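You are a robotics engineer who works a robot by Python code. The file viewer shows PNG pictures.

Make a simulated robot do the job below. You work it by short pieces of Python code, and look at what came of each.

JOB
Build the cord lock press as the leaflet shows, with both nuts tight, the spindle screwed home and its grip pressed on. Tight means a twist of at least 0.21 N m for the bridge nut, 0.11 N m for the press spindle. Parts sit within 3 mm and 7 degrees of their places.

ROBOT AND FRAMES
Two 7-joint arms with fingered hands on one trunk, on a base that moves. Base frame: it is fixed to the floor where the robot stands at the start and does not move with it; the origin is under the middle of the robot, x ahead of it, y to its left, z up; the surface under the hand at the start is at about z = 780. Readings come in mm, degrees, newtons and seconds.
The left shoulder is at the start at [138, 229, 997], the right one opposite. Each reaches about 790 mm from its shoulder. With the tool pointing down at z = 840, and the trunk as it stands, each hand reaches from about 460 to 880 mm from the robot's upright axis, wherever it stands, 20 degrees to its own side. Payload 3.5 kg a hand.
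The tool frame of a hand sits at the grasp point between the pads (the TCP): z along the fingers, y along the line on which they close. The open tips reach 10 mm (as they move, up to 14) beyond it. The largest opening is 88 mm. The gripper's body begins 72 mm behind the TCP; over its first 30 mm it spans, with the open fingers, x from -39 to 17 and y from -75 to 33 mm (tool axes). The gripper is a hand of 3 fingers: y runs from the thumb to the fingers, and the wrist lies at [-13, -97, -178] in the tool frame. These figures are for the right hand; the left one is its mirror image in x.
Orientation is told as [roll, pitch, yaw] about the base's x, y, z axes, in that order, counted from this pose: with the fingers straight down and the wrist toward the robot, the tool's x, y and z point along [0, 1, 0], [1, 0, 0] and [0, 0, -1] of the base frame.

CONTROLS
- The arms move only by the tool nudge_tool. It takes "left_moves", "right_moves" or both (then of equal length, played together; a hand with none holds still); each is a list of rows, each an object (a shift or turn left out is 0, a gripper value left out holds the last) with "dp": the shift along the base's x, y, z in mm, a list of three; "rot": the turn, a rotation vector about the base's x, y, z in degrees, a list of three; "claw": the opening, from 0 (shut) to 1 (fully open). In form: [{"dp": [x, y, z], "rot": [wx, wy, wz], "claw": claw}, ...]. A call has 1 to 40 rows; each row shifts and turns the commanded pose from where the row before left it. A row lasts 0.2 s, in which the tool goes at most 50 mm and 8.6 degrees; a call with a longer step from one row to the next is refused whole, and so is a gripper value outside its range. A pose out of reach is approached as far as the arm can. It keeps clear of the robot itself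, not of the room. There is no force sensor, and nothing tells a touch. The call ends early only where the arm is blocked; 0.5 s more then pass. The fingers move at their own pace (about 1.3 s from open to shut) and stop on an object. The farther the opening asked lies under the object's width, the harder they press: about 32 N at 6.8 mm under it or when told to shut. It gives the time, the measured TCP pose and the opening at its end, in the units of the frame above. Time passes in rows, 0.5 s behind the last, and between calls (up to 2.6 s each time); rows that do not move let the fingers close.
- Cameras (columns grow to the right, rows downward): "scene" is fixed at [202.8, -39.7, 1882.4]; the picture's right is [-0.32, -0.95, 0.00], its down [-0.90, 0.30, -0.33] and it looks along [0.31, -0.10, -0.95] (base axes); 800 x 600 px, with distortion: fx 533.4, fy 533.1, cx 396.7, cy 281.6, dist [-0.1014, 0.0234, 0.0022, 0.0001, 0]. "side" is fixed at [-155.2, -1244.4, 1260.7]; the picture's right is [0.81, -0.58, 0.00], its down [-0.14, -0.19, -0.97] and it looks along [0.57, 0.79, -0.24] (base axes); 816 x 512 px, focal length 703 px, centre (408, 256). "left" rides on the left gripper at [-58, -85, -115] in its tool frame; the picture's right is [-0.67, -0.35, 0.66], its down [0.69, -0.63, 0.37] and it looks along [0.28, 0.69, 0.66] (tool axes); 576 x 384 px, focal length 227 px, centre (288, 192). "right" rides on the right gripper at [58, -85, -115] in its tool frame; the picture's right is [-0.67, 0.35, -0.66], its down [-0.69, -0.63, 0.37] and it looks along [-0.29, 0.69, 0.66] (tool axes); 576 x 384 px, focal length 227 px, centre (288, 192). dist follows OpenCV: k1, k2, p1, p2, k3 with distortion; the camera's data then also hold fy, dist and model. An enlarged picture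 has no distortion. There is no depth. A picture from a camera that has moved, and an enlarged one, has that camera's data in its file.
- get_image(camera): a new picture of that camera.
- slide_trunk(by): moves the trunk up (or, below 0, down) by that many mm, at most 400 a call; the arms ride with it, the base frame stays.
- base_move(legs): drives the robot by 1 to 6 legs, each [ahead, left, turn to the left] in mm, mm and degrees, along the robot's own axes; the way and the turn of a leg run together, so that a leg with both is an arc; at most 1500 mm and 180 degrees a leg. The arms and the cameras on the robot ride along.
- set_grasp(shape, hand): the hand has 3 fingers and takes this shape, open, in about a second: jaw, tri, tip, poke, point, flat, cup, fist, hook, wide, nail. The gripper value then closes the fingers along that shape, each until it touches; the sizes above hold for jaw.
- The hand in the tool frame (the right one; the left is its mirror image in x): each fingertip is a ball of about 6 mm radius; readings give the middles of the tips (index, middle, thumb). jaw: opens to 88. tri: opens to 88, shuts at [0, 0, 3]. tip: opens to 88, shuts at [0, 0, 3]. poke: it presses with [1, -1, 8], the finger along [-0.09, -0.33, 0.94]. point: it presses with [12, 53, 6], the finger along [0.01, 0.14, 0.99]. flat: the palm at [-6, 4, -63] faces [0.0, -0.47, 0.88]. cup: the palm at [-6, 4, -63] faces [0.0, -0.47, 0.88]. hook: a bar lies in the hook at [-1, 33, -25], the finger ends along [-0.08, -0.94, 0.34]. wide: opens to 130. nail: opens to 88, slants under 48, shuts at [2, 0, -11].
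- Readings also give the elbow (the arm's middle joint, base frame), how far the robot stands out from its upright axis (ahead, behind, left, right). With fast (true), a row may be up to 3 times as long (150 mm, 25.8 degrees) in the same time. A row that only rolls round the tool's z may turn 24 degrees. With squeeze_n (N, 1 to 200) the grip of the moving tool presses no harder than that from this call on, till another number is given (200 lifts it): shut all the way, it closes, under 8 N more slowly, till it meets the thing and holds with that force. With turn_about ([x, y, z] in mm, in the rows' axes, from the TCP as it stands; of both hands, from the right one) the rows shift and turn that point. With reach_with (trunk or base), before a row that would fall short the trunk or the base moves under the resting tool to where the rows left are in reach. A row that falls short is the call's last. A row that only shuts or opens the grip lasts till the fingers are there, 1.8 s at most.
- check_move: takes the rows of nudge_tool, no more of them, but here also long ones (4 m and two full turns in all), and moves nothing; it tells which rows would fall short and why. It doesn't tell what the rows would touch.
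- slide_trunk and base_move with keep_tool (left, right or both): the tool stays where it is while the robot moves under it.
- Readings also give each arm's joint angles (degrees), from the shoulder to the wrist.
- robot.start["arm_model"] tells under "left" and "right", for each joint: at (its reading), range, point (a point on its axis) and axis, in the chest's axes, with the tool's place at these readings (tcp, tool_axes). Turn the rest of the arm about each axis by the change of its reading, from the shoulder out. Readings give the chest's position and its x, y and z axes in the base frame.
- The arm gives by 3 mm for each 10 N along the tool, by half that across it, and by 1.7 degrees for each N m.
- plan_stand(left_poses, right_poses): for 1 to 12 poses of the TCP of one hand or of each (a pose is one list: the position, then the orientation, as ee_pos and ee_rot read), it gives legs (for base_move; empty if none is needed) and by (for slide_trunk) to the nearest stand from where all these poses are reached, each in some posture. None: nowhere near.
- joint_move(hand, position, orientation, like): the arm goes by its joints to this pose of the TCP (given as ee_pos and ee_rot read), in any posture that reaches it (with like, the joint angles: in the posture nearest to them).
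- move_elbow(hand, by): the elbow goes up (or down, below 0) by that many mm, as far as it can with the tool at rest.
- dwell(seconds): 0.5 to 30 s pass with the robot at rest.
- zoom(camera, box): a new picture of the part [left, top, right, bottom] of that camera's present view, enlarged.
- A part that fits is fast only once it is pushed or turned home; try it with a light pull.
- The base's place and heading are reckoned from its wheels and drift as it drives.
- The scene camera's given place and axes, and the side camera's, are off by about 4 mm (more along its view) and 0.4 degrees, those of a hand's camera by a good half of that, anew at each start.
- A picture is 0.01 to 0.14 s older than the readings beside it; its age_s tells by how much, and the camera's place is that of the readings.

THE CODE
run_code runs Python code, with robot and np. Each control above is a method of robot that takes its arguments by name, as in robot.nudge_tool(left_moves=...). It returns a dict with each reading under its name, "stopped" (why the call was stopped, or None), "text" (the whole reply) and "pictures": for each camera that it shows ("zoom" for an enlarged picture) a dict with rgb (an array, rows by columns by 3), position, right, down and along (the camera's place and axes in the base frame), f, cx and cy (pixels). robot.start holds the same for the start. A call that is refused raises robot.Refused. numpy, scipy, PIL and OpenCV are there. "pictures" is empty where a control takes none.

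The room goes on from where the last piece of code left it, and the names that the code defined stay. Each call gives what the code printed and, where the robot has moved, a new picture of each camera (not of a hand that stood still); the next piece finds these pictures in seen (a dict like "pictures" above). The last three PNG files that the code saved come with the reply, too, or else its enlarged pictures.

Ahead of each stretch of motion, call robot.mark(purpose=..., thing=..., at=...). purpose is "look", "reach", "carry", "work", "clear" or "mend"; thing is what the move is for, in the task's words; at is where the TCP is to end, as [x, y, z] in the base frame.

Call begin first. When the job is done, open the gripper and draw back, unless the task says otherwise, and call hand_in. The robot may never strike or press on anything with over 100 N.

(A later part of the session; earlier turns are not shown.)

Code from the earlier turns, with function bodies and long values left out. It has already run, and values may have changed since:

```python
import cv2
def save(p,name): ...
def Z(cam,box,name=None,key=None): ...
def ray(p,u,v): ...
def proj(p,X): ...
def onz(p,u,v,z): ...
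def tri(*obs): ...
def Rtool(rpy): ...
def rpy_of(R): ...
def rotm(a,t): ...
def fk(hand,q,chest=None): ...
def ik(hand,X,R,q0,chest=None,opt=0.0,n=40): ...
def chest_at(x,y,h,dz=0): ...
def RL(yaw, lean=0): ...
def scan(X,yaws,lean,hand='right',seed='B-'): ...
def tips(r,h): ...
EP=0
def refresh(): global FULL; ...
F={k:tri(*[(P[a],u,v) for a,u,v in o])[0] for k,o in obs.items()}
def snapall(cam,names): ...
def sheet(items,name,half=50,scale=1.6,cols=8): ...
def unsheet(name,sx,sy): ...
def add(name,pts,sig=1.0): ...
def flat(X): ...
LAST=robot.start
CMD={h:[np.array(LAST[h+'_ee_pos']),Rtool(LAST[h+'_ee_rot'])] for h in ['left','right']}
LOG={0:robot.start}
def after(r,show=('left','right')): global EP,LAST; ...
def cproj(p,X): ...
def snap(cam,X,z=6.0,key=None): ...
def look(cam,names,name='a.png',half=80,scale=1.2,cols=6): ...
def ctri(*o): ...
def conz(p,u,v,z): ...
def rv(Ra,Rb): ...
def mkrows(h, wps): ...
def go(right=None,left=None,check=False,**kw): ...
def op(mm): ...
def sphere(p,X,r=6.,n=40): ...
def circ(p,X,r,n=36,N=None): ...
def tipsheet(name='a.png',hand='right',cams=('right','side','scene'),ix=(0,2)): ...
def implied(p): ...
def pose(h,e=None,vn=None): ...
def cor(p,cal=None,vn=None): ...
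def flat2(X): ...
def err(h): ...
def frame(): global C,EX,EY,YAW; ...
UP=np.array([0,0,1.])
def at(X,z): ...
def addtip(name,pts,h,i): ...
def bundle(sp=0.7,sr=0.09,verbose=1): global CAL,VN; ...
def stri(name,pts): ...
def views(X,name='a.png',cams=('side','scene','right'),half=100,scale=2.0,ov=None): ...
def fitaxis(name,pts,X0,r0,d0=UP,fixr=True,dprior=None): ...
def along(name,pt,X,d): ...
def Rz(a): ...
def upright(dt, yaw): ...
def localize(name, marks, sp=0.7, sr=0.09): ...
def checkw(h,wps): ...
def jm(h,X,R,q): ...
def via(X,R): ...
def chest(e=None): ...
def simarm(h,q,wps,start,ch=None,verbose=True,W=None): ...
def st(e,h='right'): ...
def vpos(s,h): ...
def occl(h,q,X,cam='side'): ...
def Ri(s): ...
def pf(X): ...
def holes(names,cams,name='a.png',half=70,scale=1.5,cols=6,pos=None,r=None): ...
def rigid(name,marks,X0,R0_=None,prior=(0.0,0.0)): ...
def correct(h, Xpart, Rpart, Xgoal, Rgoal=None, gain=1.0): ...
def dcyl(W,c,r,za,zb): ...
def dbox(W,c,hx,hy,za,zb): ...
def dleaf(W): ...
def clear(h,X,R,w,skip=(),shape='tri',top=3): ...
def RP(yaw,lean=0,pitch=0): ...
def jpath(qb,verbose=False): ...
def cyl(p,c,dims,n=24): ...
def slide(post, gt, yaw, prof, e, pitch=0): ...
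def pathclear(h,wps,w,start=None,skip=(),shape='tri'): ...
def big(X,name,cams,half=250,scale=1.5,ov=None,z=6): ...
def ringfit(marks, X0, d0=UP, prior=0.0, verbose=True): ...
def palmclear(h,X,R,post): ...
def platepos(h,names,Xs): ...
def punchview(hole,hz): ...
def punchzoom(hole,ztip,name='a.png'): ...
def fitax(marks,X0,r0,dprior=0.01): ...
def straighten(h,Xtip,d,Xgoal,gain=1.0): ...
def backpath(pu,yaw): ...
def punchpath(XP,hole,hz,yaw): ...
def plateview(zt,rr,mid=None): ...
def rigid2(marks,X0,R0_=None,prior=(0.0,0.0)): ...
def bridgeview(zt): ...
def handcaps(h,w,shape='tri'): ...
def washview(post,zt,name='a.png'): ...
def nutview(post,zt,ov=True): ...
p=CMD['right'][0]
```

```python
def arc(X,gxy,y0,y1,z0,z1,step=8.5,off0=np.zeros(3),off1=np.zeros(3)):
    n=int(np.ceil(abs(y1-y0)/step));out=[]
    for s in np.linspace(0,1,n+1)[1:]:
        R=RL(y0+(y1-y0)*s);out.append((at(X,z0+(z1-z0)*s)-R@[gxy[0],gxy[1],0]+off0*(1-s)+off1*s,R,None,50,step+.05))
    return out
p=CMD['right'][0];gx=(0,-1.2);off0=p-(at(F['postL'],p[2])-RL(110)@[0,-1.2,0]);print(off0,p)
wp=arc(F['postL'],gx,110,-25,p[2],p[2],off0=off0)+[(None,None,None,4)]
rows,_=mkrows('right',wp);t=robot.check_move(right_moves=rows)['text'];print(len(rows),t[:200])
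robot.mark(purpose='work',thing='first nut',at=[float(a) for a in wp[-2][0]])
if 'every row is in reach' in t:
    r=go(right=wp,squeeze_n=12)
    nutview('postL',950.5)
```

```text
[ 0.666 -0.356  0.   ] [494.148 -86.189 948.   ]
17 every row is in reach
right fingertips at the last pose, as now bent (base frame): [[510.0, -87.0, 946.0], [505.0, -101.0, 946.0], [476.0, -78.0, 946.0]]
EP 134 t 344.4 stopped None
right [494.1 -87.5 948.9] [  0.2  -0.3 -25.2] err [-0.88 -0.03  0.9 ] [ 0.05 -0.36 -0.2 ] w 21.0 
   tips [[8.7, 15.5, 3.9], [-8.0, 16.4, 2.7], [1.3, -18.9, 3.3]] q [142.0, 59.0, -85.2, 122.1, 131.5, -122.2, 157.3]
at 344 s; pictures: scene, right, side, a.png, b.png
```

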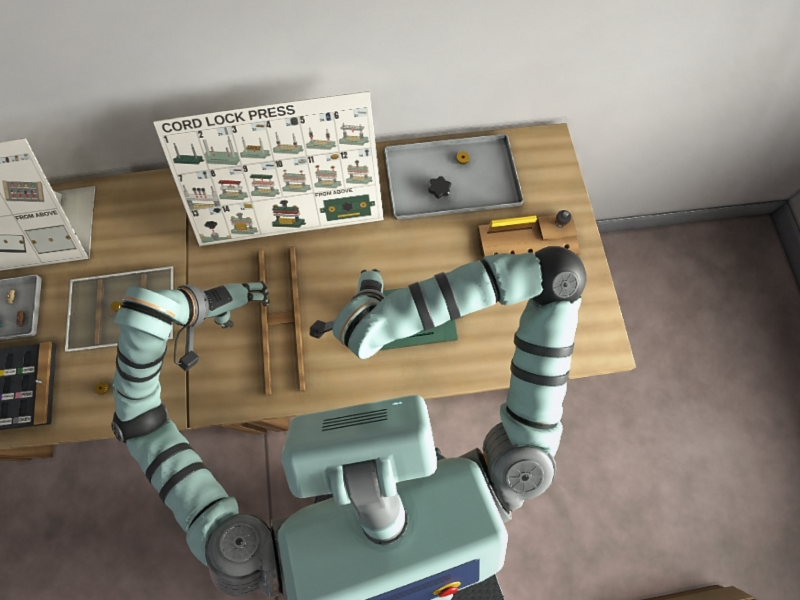

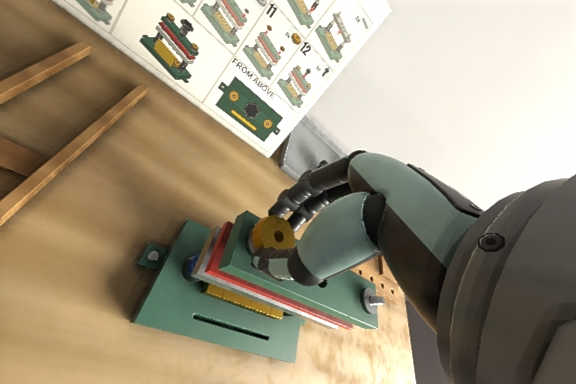

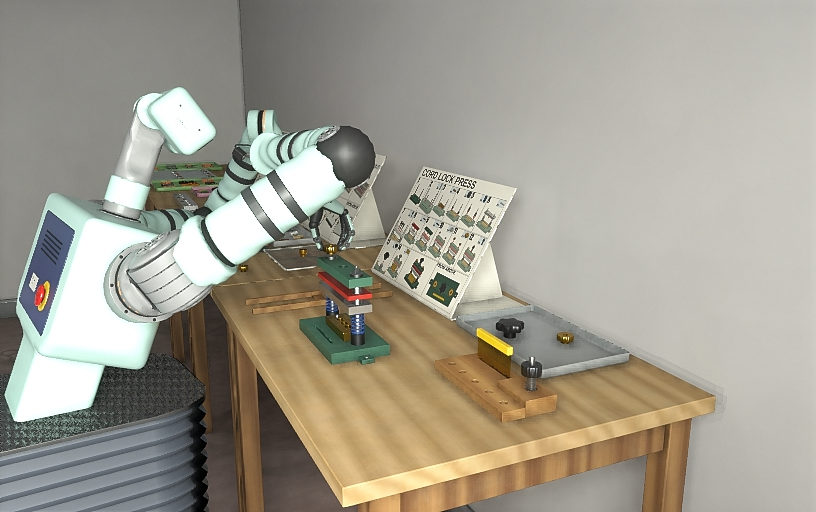

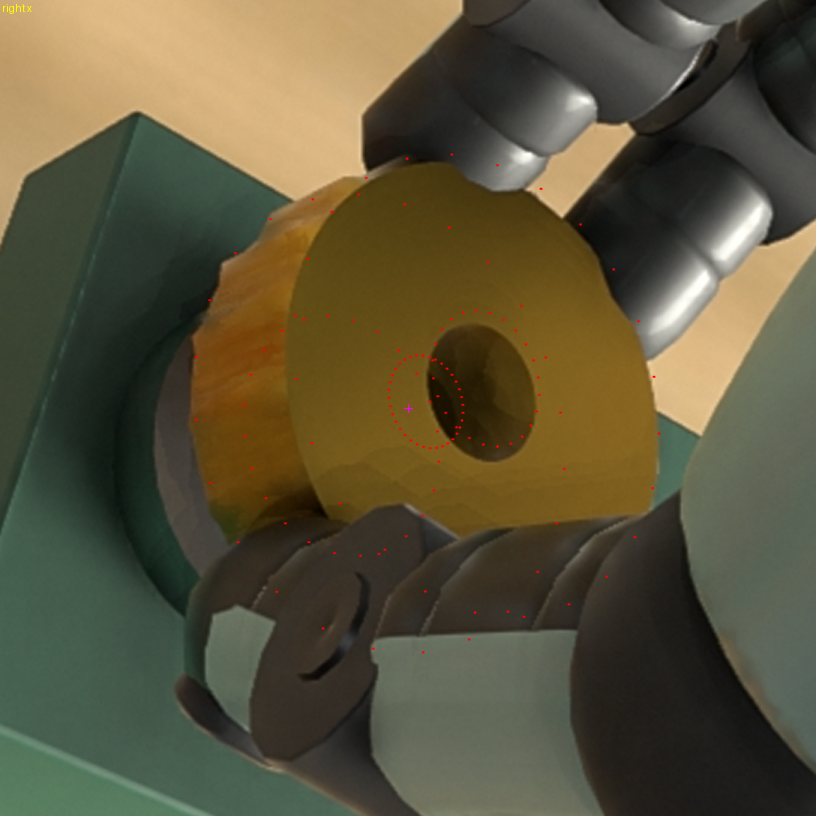

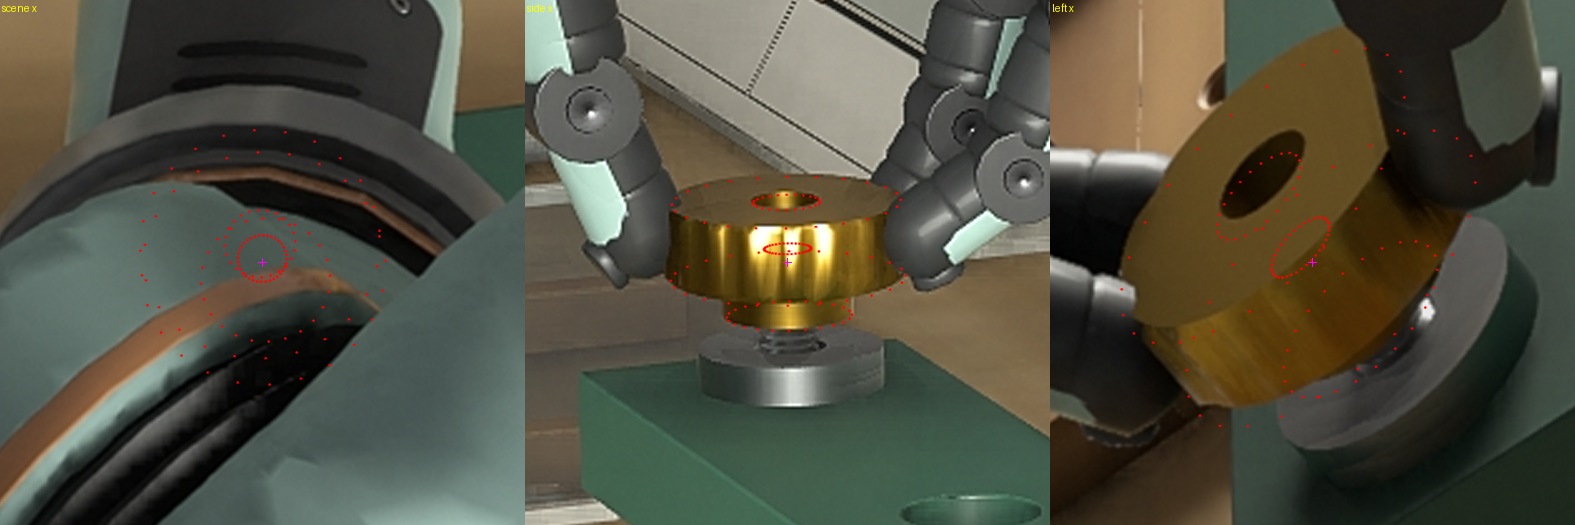

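```python
def rollrows(a,step):
    n=int(np.ceil(abs(a)/step))+1;w=np.ones(n);w[0]=w[-1]=0.5;w*=a/w.sum();return [float(x) for x in w]
def stroke(X,z,y1,y0,w_open=42,sq=12,dz=-0.6,back=21,fwd=13,last=None):
    # from the present yaw: open, wind back to y0 with the TCP on the axis, grip, turn clockwise to y1
    p,R=CMD['right'];y=rpy_of(R)[2];P0=at(X,z)
    rows=[{'claw':op(w_open)}]
    rows+=[{'dp':[float(a) for a in P0-p]}] if np.linalg.norm(P0-p)>0.9 else []
    rr=rollrows(y0-y,back);d=(P0-p) if np.linalg.norm(P0-p)<=0.9 else np.zeros(3)
    rows+=[{'rot':[0,0,a],'dp':[float(v) for v in d/len(rr)]} for a in rr]
    rows+=[{'dp':[0,0,0]},{'claw':0.0}]
    rr=rollrows(y1-y0,fwd);rows+=[{'rot':[0,0,a],'dp':[0,0,dz/len(rr)]} for a in rr]
    r=robot.nudge_tool(right_moves=rows,squeeze_n=sq);CMD['right']=[P0+[0,0,dz],RL(y1)];after(r,['right'])
    if r['stopped'] or 'short' in r['text']: print(r['text'][:400])
    return r
def sidepic(X):
    return snap('side',X)
XL0=at(F['postL'],943);SP=[sidepic(XL0)]
try:
    r=stroke(F['postL'],947.8,-27,112)
except robot.Refused as ex: print('refused',ex)
SP.append(sidepic(XL0))
sheet([(p,cproj(p,XL0),'side x',[]) for p in SP],'a.png',half=80,scale=4,cols=4)
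```

```text
EP 135 t 352.0 stopped None
right [493.4 -85.9 948.6] [  0.3   0.1 -27.1] err [-0.49  1.06  1.4 ] [ 0.31 -0.05 -0.1 ] w 21.6 
   tips [[8.5, 16.4, 2.9], [-6.6, 17.5, 3.2], [2.5, -18.1, 3.6]] q [141.4, 58.1, -86.4, 121.8, 131.4, -121.8, 159.4]
at 352 s; pictures: scene, side, a.png
```

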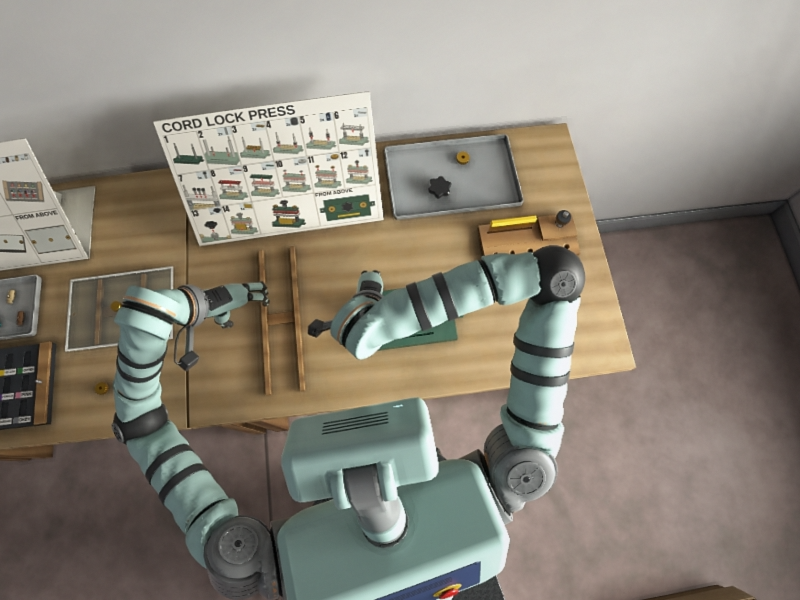

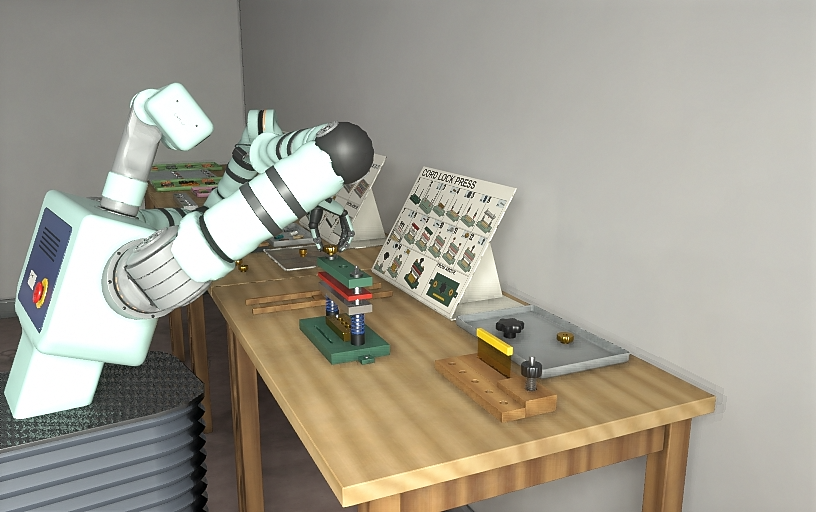

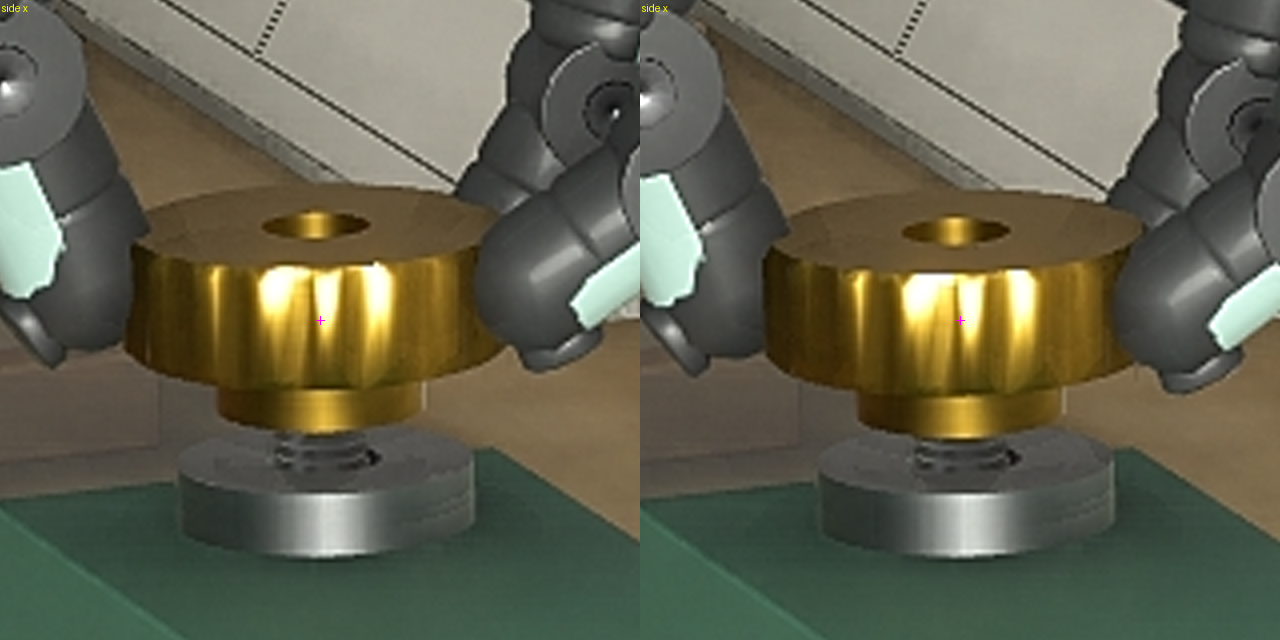

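```python
def gray(p): return cv2.cvtColor(p['rgb'].astype(np.uint8),cv2.COLOR_RGB2GRAY).astype(np.float32)
def track(p0,p1,X,hw=22,hh=8,sr=30):
    # vertical shift (mm, up positive) of the patch around X between two side pictures with the same box
    u,v=np.round(cproj(p0,X)).astype(int);a=gray(p0)[v-hh:v+hh+1,u-hw:u+hw+1];b=gray(p1)[v-hh-sr:v+hh+sr+1,u-hw-4:u+hw+5]
    k=4;a=cv2.resize(a,None,fx=k,fy=k,interpolation=cv2.INTER_CUBIC);b=cv2.resize(b,None,fx=k,fy=k,interpolation=cv2.INTER_CUBIC)
    m=cv2.matchTemplate(b,a,cv2.TM_CCOEFF_NORMED);_,mx,_,loc=cv2.minMaxLoc(m);dv=loc[1]/k-sr
    s=(cproj(p0,X+UP)-cproj(p0,X))[1];return dv/s,mx
zt0=950.7;Xh=at(F['postL'],zt0)
print(track(SP[0],SP[1],Xh))
zt=zt0+track(SP[0],SP[1],Xh)[0]
for i in range(6):
    r=stroke(F['postL'],zt-2.9,-28,113,dz=-0.5,back=22,fwd=16)
    SP.append(sidepic(XL0));dz,mx=track(SP[0],SP[-1],Xh);znew=zt0+dz;print('nut top',round(znew,2),'step',round(znew-zt,2),round(mx,2))
    bad=r['stopped'] or mx<0.6 or znew-zt>-0.25
    zt=znew
    if bad or zt<947.3: break
sheet([(p,cproj(p,XL0),'side x',[]) for p in SP[-3:]],'a.png',half=70,scale=3.6,cols=4)
```

```text
(np.float64(-0.4941422056736249), 0.9703295230865479)
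EP 136 t 358.7 stopped None
right [493.9 -86.2 948.4] [  0.5   0.1 -28.1] err [0.01 0.76 1.59] [ 0.49 -0.15 -0.1 ] w 21.0 
   tips [[8.0, 15.6, 3.9], [-8.0, 17.9, 3.3], [0.8, -17.5, 1.4]] q [143.3, 58.1, -87.3, 121.5, 132.3, -121.6, 160.0]
nut top 949.71 step -0.49 0.98
EP 137 t 365.1 stopped None
right [494.1 -85.2 946.5] [  0.3   0.  -28.1] err [0.21 1.76 0.19] [ 0.26 -0.14 -0.1 ] w 23.7 
   tips [[7.9, 17.3, 2.6], [-8.0, 17.9, 3.3], [1.8, -18.0, 2.0]] q [143.0, 58.0, -87.4, 121.7, 132.1, -121.5, 160.1]
nut top 949.3 step -0.41 0.97
EP 138 t 371.7 stopped None
right [493.4 -86.6 946.2] [  0.4  -0.2 -28.2] err [-0.49  0.36  0.3 ] [ 0.26 -0.36 -0.2 ] w 21.9 
   tips [[7.9, 17.3, 2.6], [-7.1, 17.9, 3.7], [1.8, -18.0, 2.0]] q [142.4, 57.8, -86.9, 121.9, 132.0, -122.3, 161.1]
nut top 948.81 step -0.49 0.98
EP 139 t 378.1 stopped None
right [494.3 -85.1 946.7] [  0.5  -0.1 -28.2] err [0.41 1.86 1.29] [ 0.39 -0.32 -0.2 ] w 23.0 
   tips [[7.6, 16.0, 4.0], [-6.9, 17.4, 2.1], [1.8, -18.0, 2.0]] q [142.4, 57.9, -86.6, 121.8, 132.3, -122.5, 161.1]
nut top 948.31 step -0.49 0.98
EP 140 t 384.3 stopped None
right [493.9 -84.2 944.1] [  0.5  -0.1 -28.2] err [ 0.01  2.76 -0.81] [ 0.39 -0.32 -0.2 ] w 23.2 
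   tips [[8.2, 16.4, 2.6], [-8.5, 17.9, 3.4], [1.2, -17.5, 2.2]] q [142.2, 57.8, -87.4, 122.0, 131.4, -121.4, 160.7]
nut top 947.9 step -0.41 0.96
EP 141 t 390.7 stopped None
right [493.9 -86.5 943. ] [  0.2  -0.3 -28.3] err [ 0.01  0.46 -1.5 ] [ 0.03 -0.36 -0.3 ] w 22.4 
   tips [[8.4, 16.0, 3.7], [-7.8, 16.5, 2.7], [1.5, -19.5, 1.7]] q [142.8, 57.7, -87.8, 122.0, 131.6, -121.5, 160.8]
nut top 947.41 step -0.49 0.98
at 391 s; pictures: scene, right, side, a.png
```

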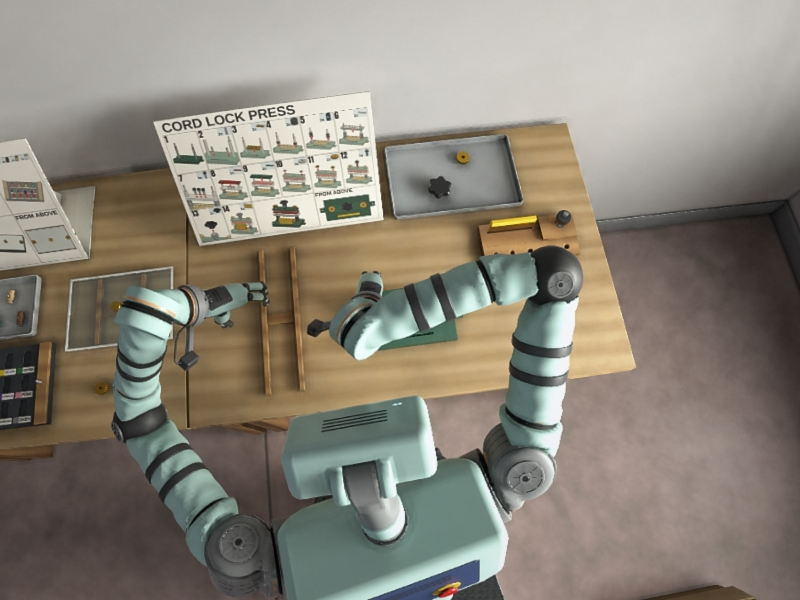

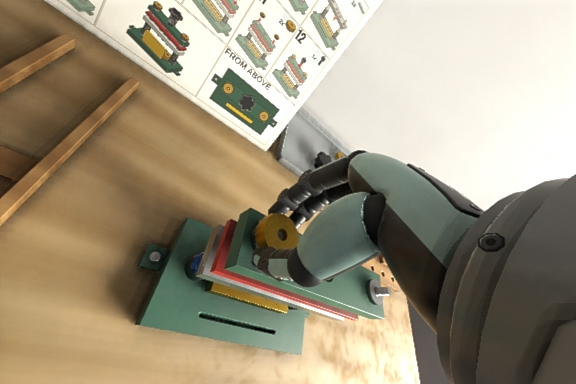

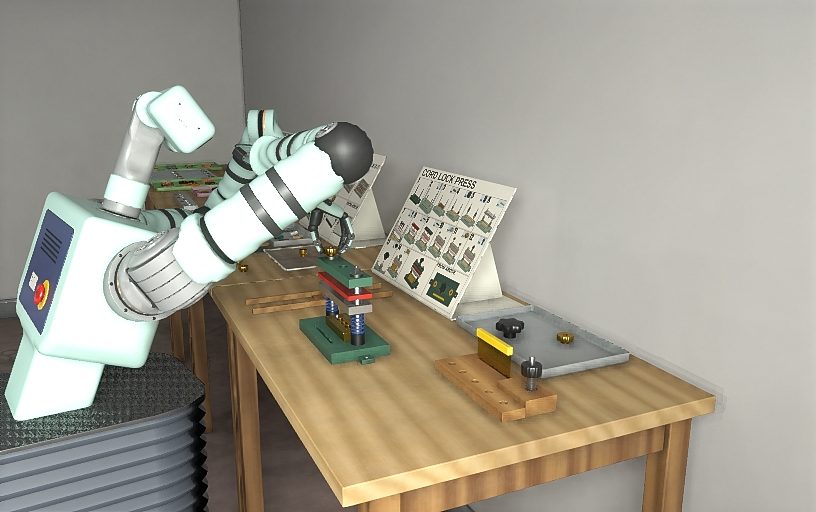

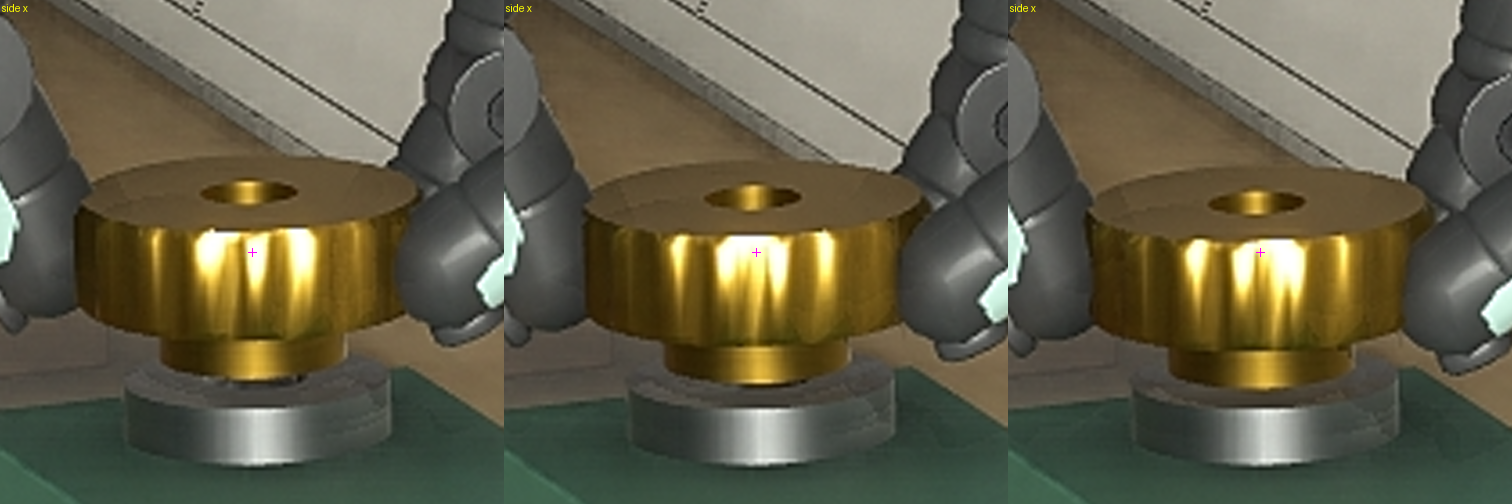

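```python
for i in range(2):
    r=stroke(F['postL'],zt-2.9,-28,113,dz=-0.4,back=22,fwd=14 if i==0 else 10)
    SP.append(sidepic(XL0));dz,mx=track(SP[0],SP[-1],Xh);znew=zt0+dz;print('nut top',round(znew,2),'step',round(znew-zt,2),round(mx,2))
    bad=r['stopped'] or mx<0.6 or znew-zt>-0.36
    zt=znew
    if bad: break
sheet([(p,cproj(p,XL0),'side x',[]) for p in SP[-3:]],'a.png',half=70,scale=3.6,cols=4)
big(at(F['postL'],940),'b.png',('right','left'),half=170,scale=2.2)
```

```text
EP 142 t 397.6 stopped None
right [495.8 -86.  942. ] [  0.3  -0.1 -28.3] err [ 1.91  0.96 -2.11] [ 0.22 -0.23 -0.3 ] w 22.0 
   tips [[8.3, 17.1, 3.0], [-7.2, 16.6, 3.7], [1.4, -19.0, 2.0]] q [143.6, 58.0, -87.8, 121.9, 132.2, -121.4, 160.5]
nut top 946.99 step -0.41 0.97
EP 143 t 405.2 stopped None
right [495.6 -85.8 941.9] [  0.3  -0.1 -28.4] err [ 1.71  1.16 -1.79] [ 0.22 -0.23 -0.4 ] w 22.0 
   tips [[8.2, 15.9, 3.0], [-8.2, 17.4, 3.1], [2.5, -17.7, 1.6]] q [141.1, 57.5, -87.1, 122.0, 131.1, -121.9, 161.3]
nut top 946.42 step -0.58 0.98
at 405 s; pictures: scene, side, a.png, b.png
```

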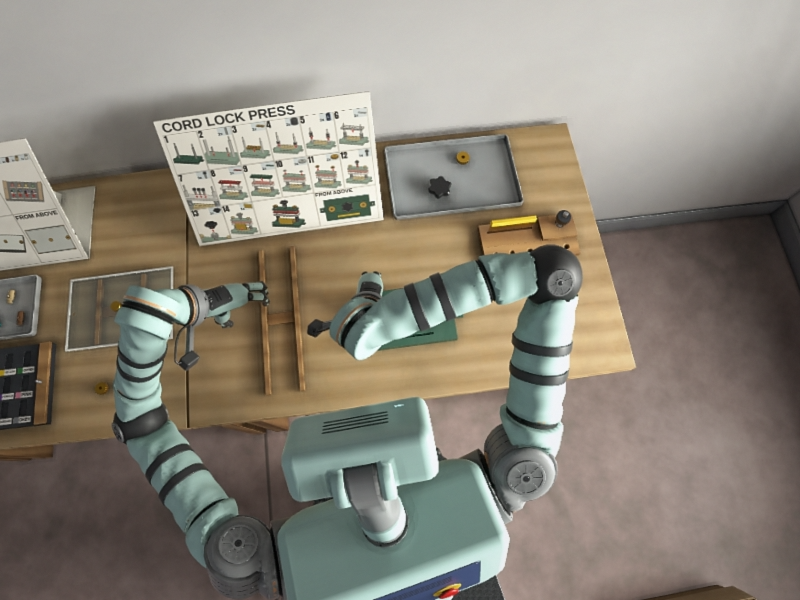

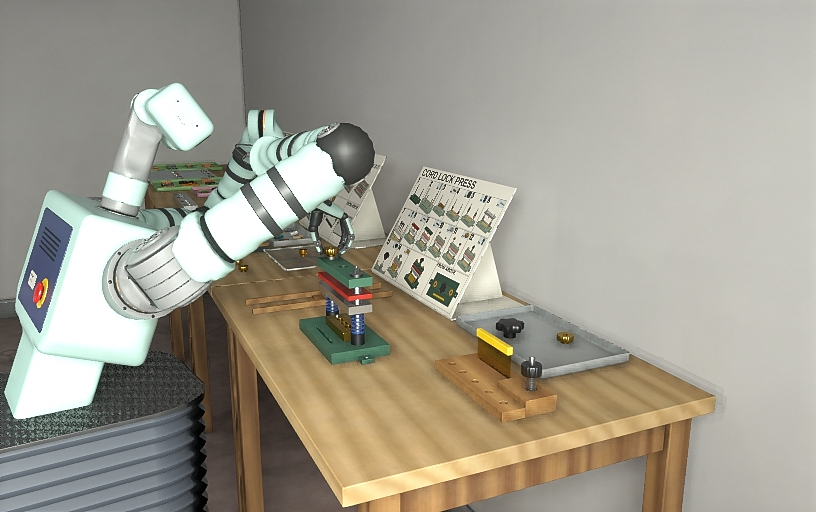

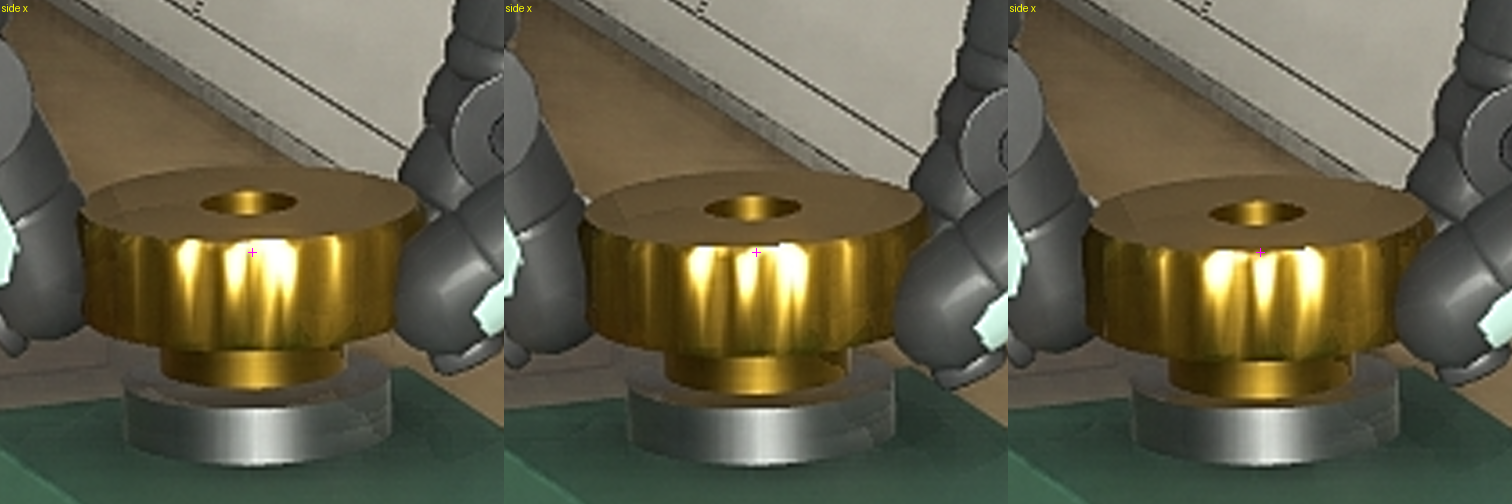

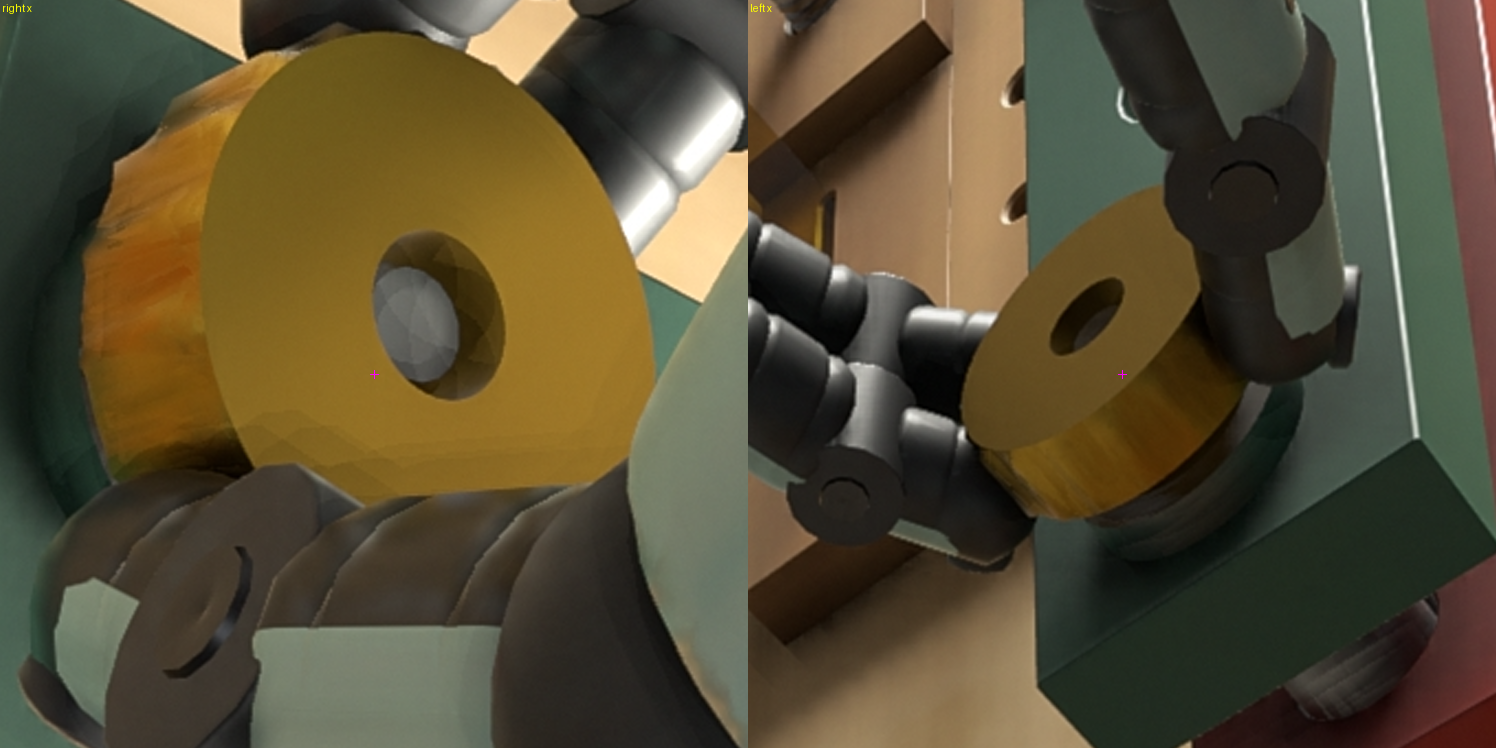

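```python
big(at(F['postL'],938),'a.png',('side','left','scene'),half=120,scale=2.6)
print(LAST['right_ee_pos'],LAST['right_ee_rot'],LAST['right_grip_width'])
for k in range(EP-12,EP+1):
    print(k,LOG[k]['t'],LOG[k]['right_ee_pos'],LOG[k]['right_ee_rot'],LOG[k]['right_grip_width'])
```

```text
[495.6, -85.8, 941.9] [0.3, -0.1, -28.4] 22.0
131 338.7 [493.0, -86.0, 956.8] [-0.1, -0.1, 110.0] 21.2
132 339.5 [493.2, -85.4, 952.9] [0.0, -0.1, 110.0] 21.2
133 340.6 [492.4, -84.9, 948.8] [-0.1, -0.1, 109.9] 21.2
134 344.4 [494.1, -87.5, 948.9] [0.2, -0.3, -25.2] 21.0
135 352.0 [493.4, -85.9, 948.6] [0.3, 0.1, -27.1] 21.6
136 358.7 [493.9, -86.2, 948.4] [0.5, 0.1, -28.1] 21.0
137 365.1 [494.1, -85.2, 946.5] [0.3, 0.0, -28.1] 23.7
138 371.7 [493.4, -86.6, 946.2] [0.4, -0.2, -28.2] 21.9
139 378.1 [494.3, -85.1, 946.7] [0.5, -0.1, -28.2] 23.0
140 384.3 [493.9, -84.2, 944.1] [0.5, -0.1, -28.2] 23.2
141 390.7 [493.9, -86.5, 943.0] [0.2, -0.3, -28.3] 22.4
142 397.6 [495.8, -86.0, 942.0] [0.3, -0.1, -28.3] 22.0
143 405.2 [495.6, -85.8, 941.9] [0.3, -0.1, -28.4] 22.0
at 405 s; pictures: a.png
```

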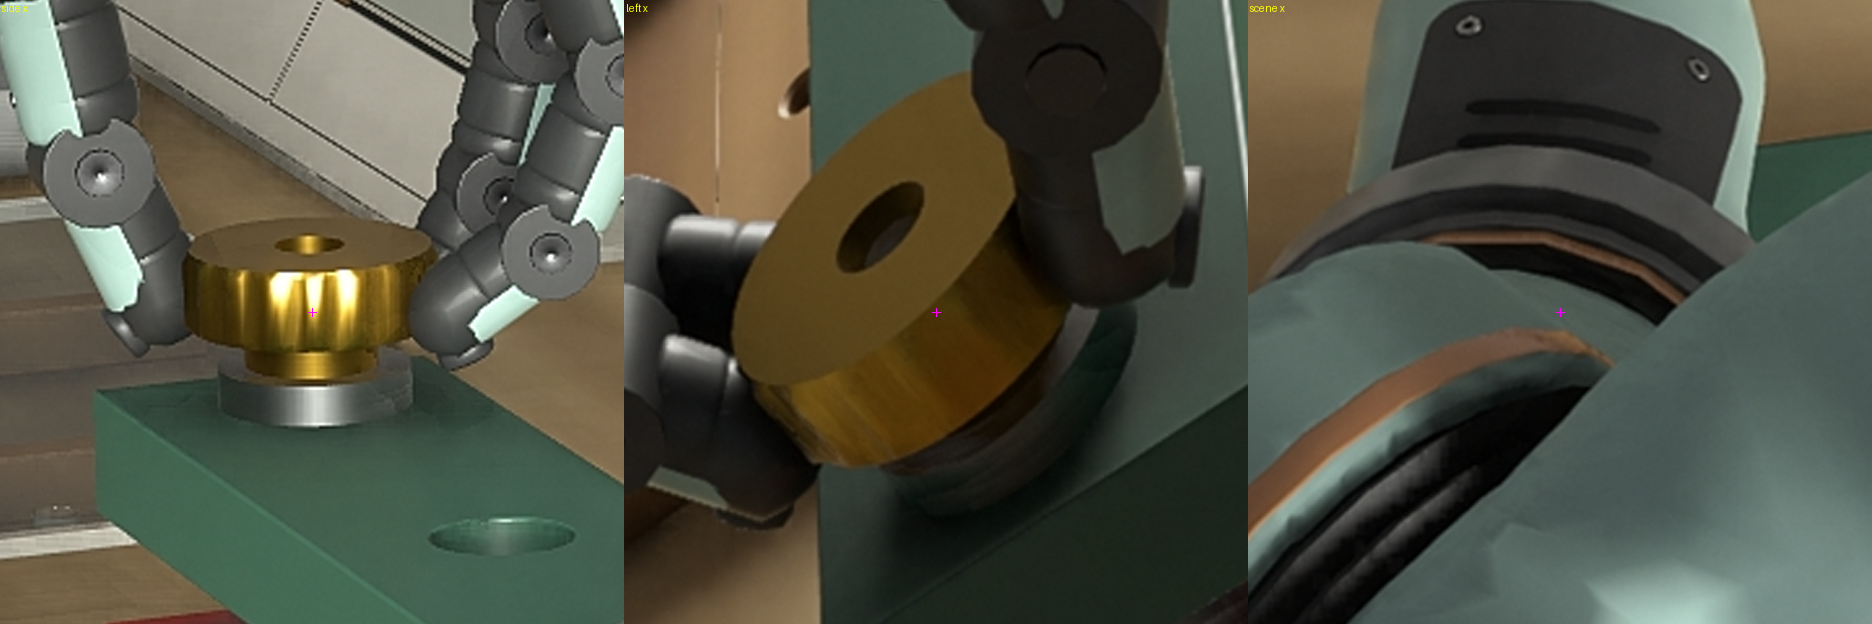

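```python
XN=at(F['postL'],941)
L0=snap('left',XN);S0=sidepic(XL0)
robot.mark(purpose='work',thing='bridge nut',at=[493.9,-87.0,943.3])
r=stroke(F['postL'],z=943.5,y1=-28,y0=113,w_open=42,sq=18,dz=-0.3,back=22,fwd=16)
SP.append(sidepic(XL0));L1=snap('left',XN)
print([np.round(track(SP[0],s,Xh),2) for s in SP[-4:]])
sheet([(L0,cproj(L0,XN),'before',[]),(L1,cproj(L1,XN),'after',[]),(SP[-2],cproj(SP[-2],XN),'s before',[]),(SP[-1],cproj(SP[-1],XN),'s after',[])],'a.png',half=130,scale=2.4,cols=2)
```

```text
EP 144 t 412.0 stopped None
right [495.4 -84.  942.8] [  0.3   0.  -28.2] err [ 1.51  2.96 -0.4 ] [ 0.26 -0.14 -0.2 ] w 21.3 
   tips [[8.2, 15.9, 3.0], [-7.2, 18.6, 2.9], [-1.5, -17.2, 1.9]] q [142.2, 57.7, -86.9, 122.0, 132.1, -122.4, 161.3]
[array([-3.29,  0.98]), array([-3.71,  0.97]), array([-4.28,  0.98]), array([-4.61,  0.98])]
at 412 s; pictures: scene, side, a.png
```

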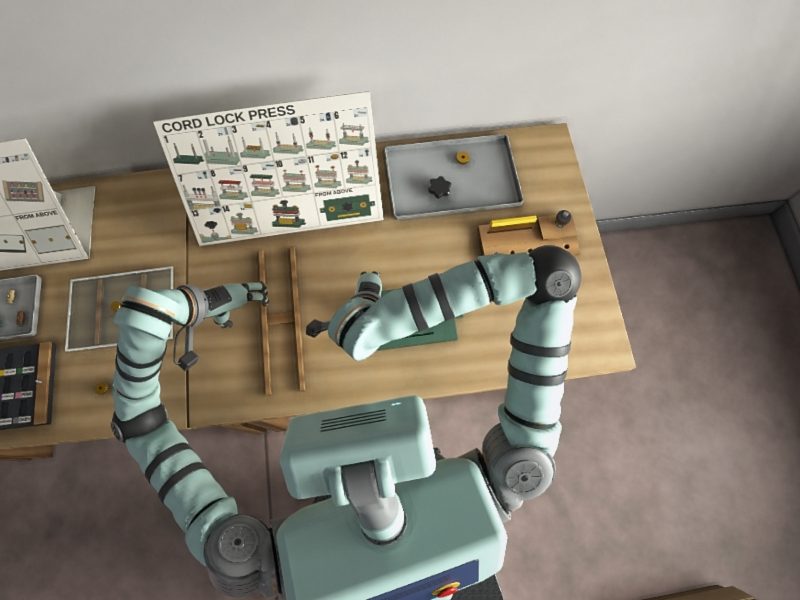

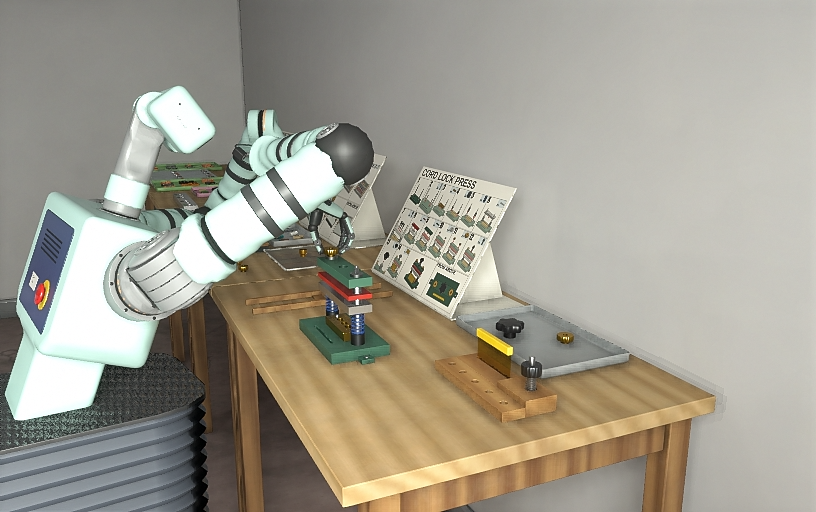

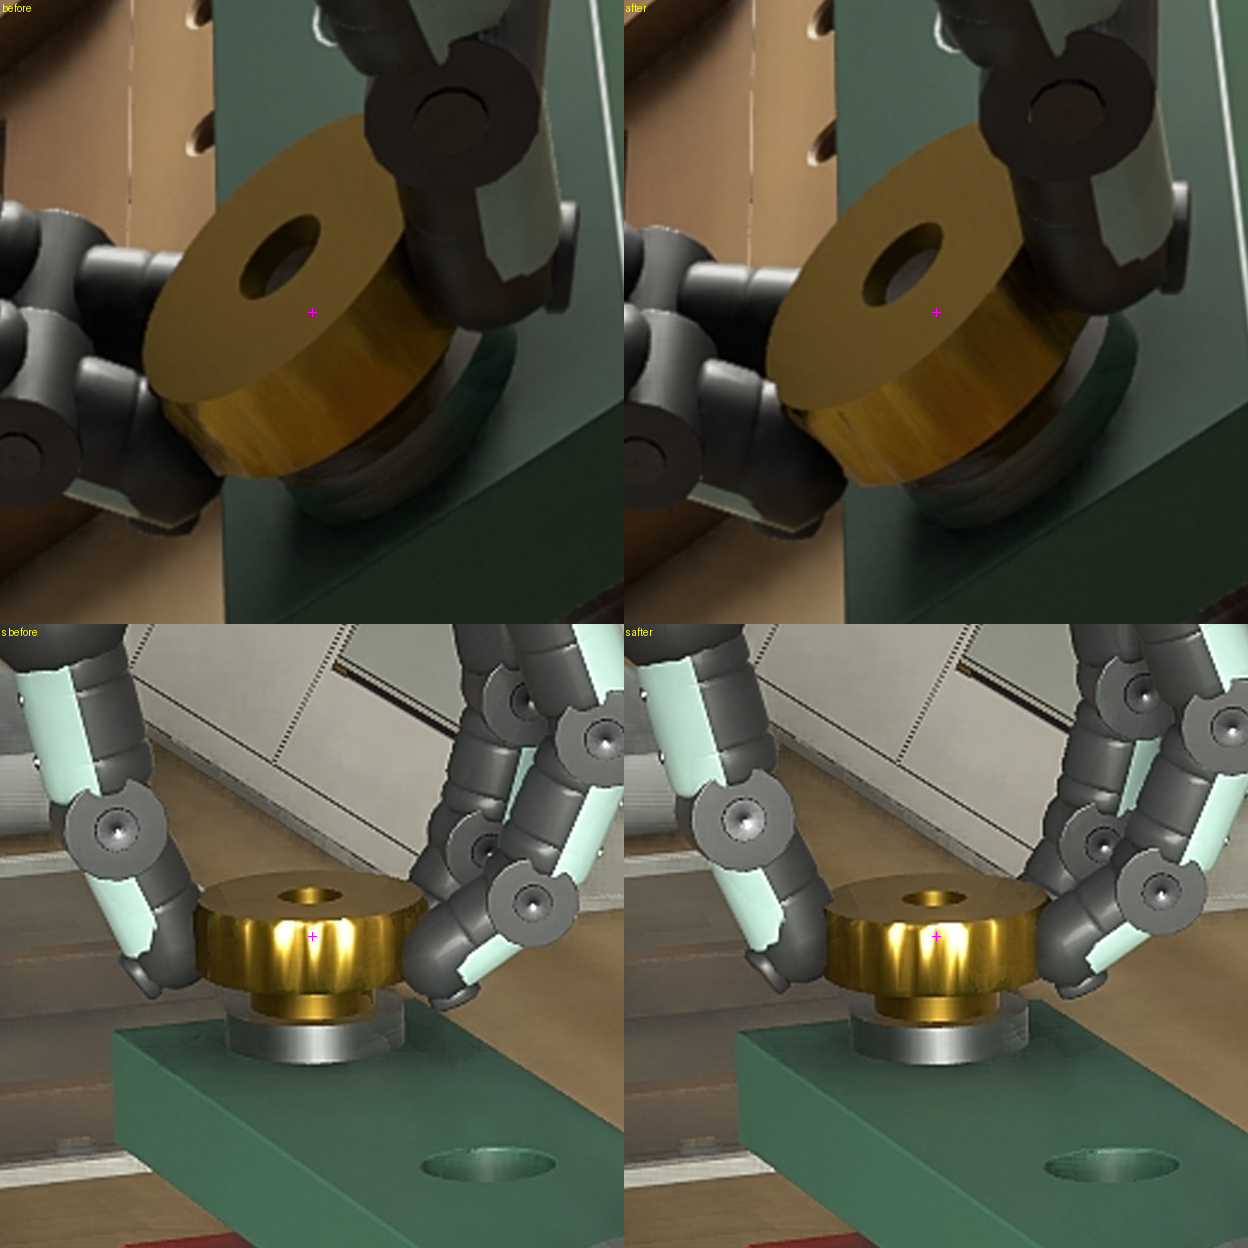

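```python
for k in range(133,EP+1):
    print(k,LOG[k]['t'],LOG[k]['right_ee_rot'],LOG[k]['right_grip_width'],LOG[k]['right_fingertips'])
print([np.round(track(SP[0],s,Xh)[0],2) for s in SP])
# washer and bridge patch as reference
print([np.round(track(SP[0],s,at(F['postL'],928)-12*np.array([.57,.79,0]),hw=16,hh=4,sr=6)[0],2) for s in SP])
it=[(s,cproj(s,at(F['postL'],937)),str(i),[]) for i,s in enumerate(SP)][-6:]
sheet(it,'a.png',half=62,scale=5,cols=3)
```

```text
133 340.6 [-0.1, -0.1, 109.9] 21.2 [[8.1, 14.6, 2.8], [-6.8, 16.2, 2.9], [0.0, -20.2, 2.9]]
134 344.4 [0.2, -0.3, -25.2] 21.0 [[8.7, 15.5, 3.9], [-8.0, 16.4, 2.7], [1.3, -18.9, 3.3]]
135 352.0 [0.3, 0.1, -27.1] 21.6 [[8.5, 16.4, 2.9], [-6.6, 17.5, 3.2], [2.5, -18.1, 3.6]]
136 358.7 [0.5, 0.1, -28.1] 21.0 [[8.0, 15.6, 3.9], [-8.0, 17.9, 3.3], [0.8, -17.5, 1.4]]
137 365.1 [0.3, 0.0, -28.1] 23.7 [[7.9, 17.3, 2.6], [-8.0, 17.9, 3.3], [1.8, -18.0, 2.0]]
138 371.7 [0.4, -0.2, -28.2] 21.9 [[7.9, 17.3, 2.6], [-7.1, 17.9, 3.7], [1.8, -18.0, 2.0]]
139 378.1 [0.5, -0.1, -28.2] 23.0 [[7.6, 16.0, 4.0], [-6.9, 17.4, 2.1], [1.8, -18.0, 2.0]]
140 384.3 [0.5, -0.1, -28.2] 23.2 [[8.2, 16.4, 2.6], [-8.5, 17.9, 3.4], [1.2, -17.5, 2.2]]
141 390.7 [0.2, -0.3, -28.3] 22.4 [[8.4, 16.0, 3.7], [-7.8, 16.5, 2.7], [1.5, -19.5, 1.7]]
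142 397.6 [0.3, -0.1, -28.3] 22.0 [[8.3, 17.1, 3.0], [-7.2, 16.6, 3.7], [1.4, -19.0, 2.0]]
143 405.2 [0.3, -0.1, -28.4] 22.0 [[8.2, 15.9, 3.0], [-8.2, 17.4, 3.1], [2.5, -17.7, 1.6]]
144 412.0 [0.3, 0.0, -28.2] 21.3 [[8.2, 15.9, 3.0], [-7.2, 18.6, 2.9], [-1.5, -17.2, 1.9]]
[np.float64(-0.0), np.float64(-0.49), np.float64(-0.99), np.float64(-1.4), np.float64(-1.89), np.float64(-2.39), np.float64(-2.8), np.float64(-3.29), np.float64(-3.71), np.float64(-4.28), np.float64(-4.61)]
[np.float64(0.08), np.float64(0.08), np.float64(0.08), np.float64(0.08), np.float64(0.08), np.float64(0.08), np.float64(0.08), np.float64(0.08), np.float64(0.08), np.float64(0.08), np.float64(-0.0)]
at 412 s; pictures: a.png
```

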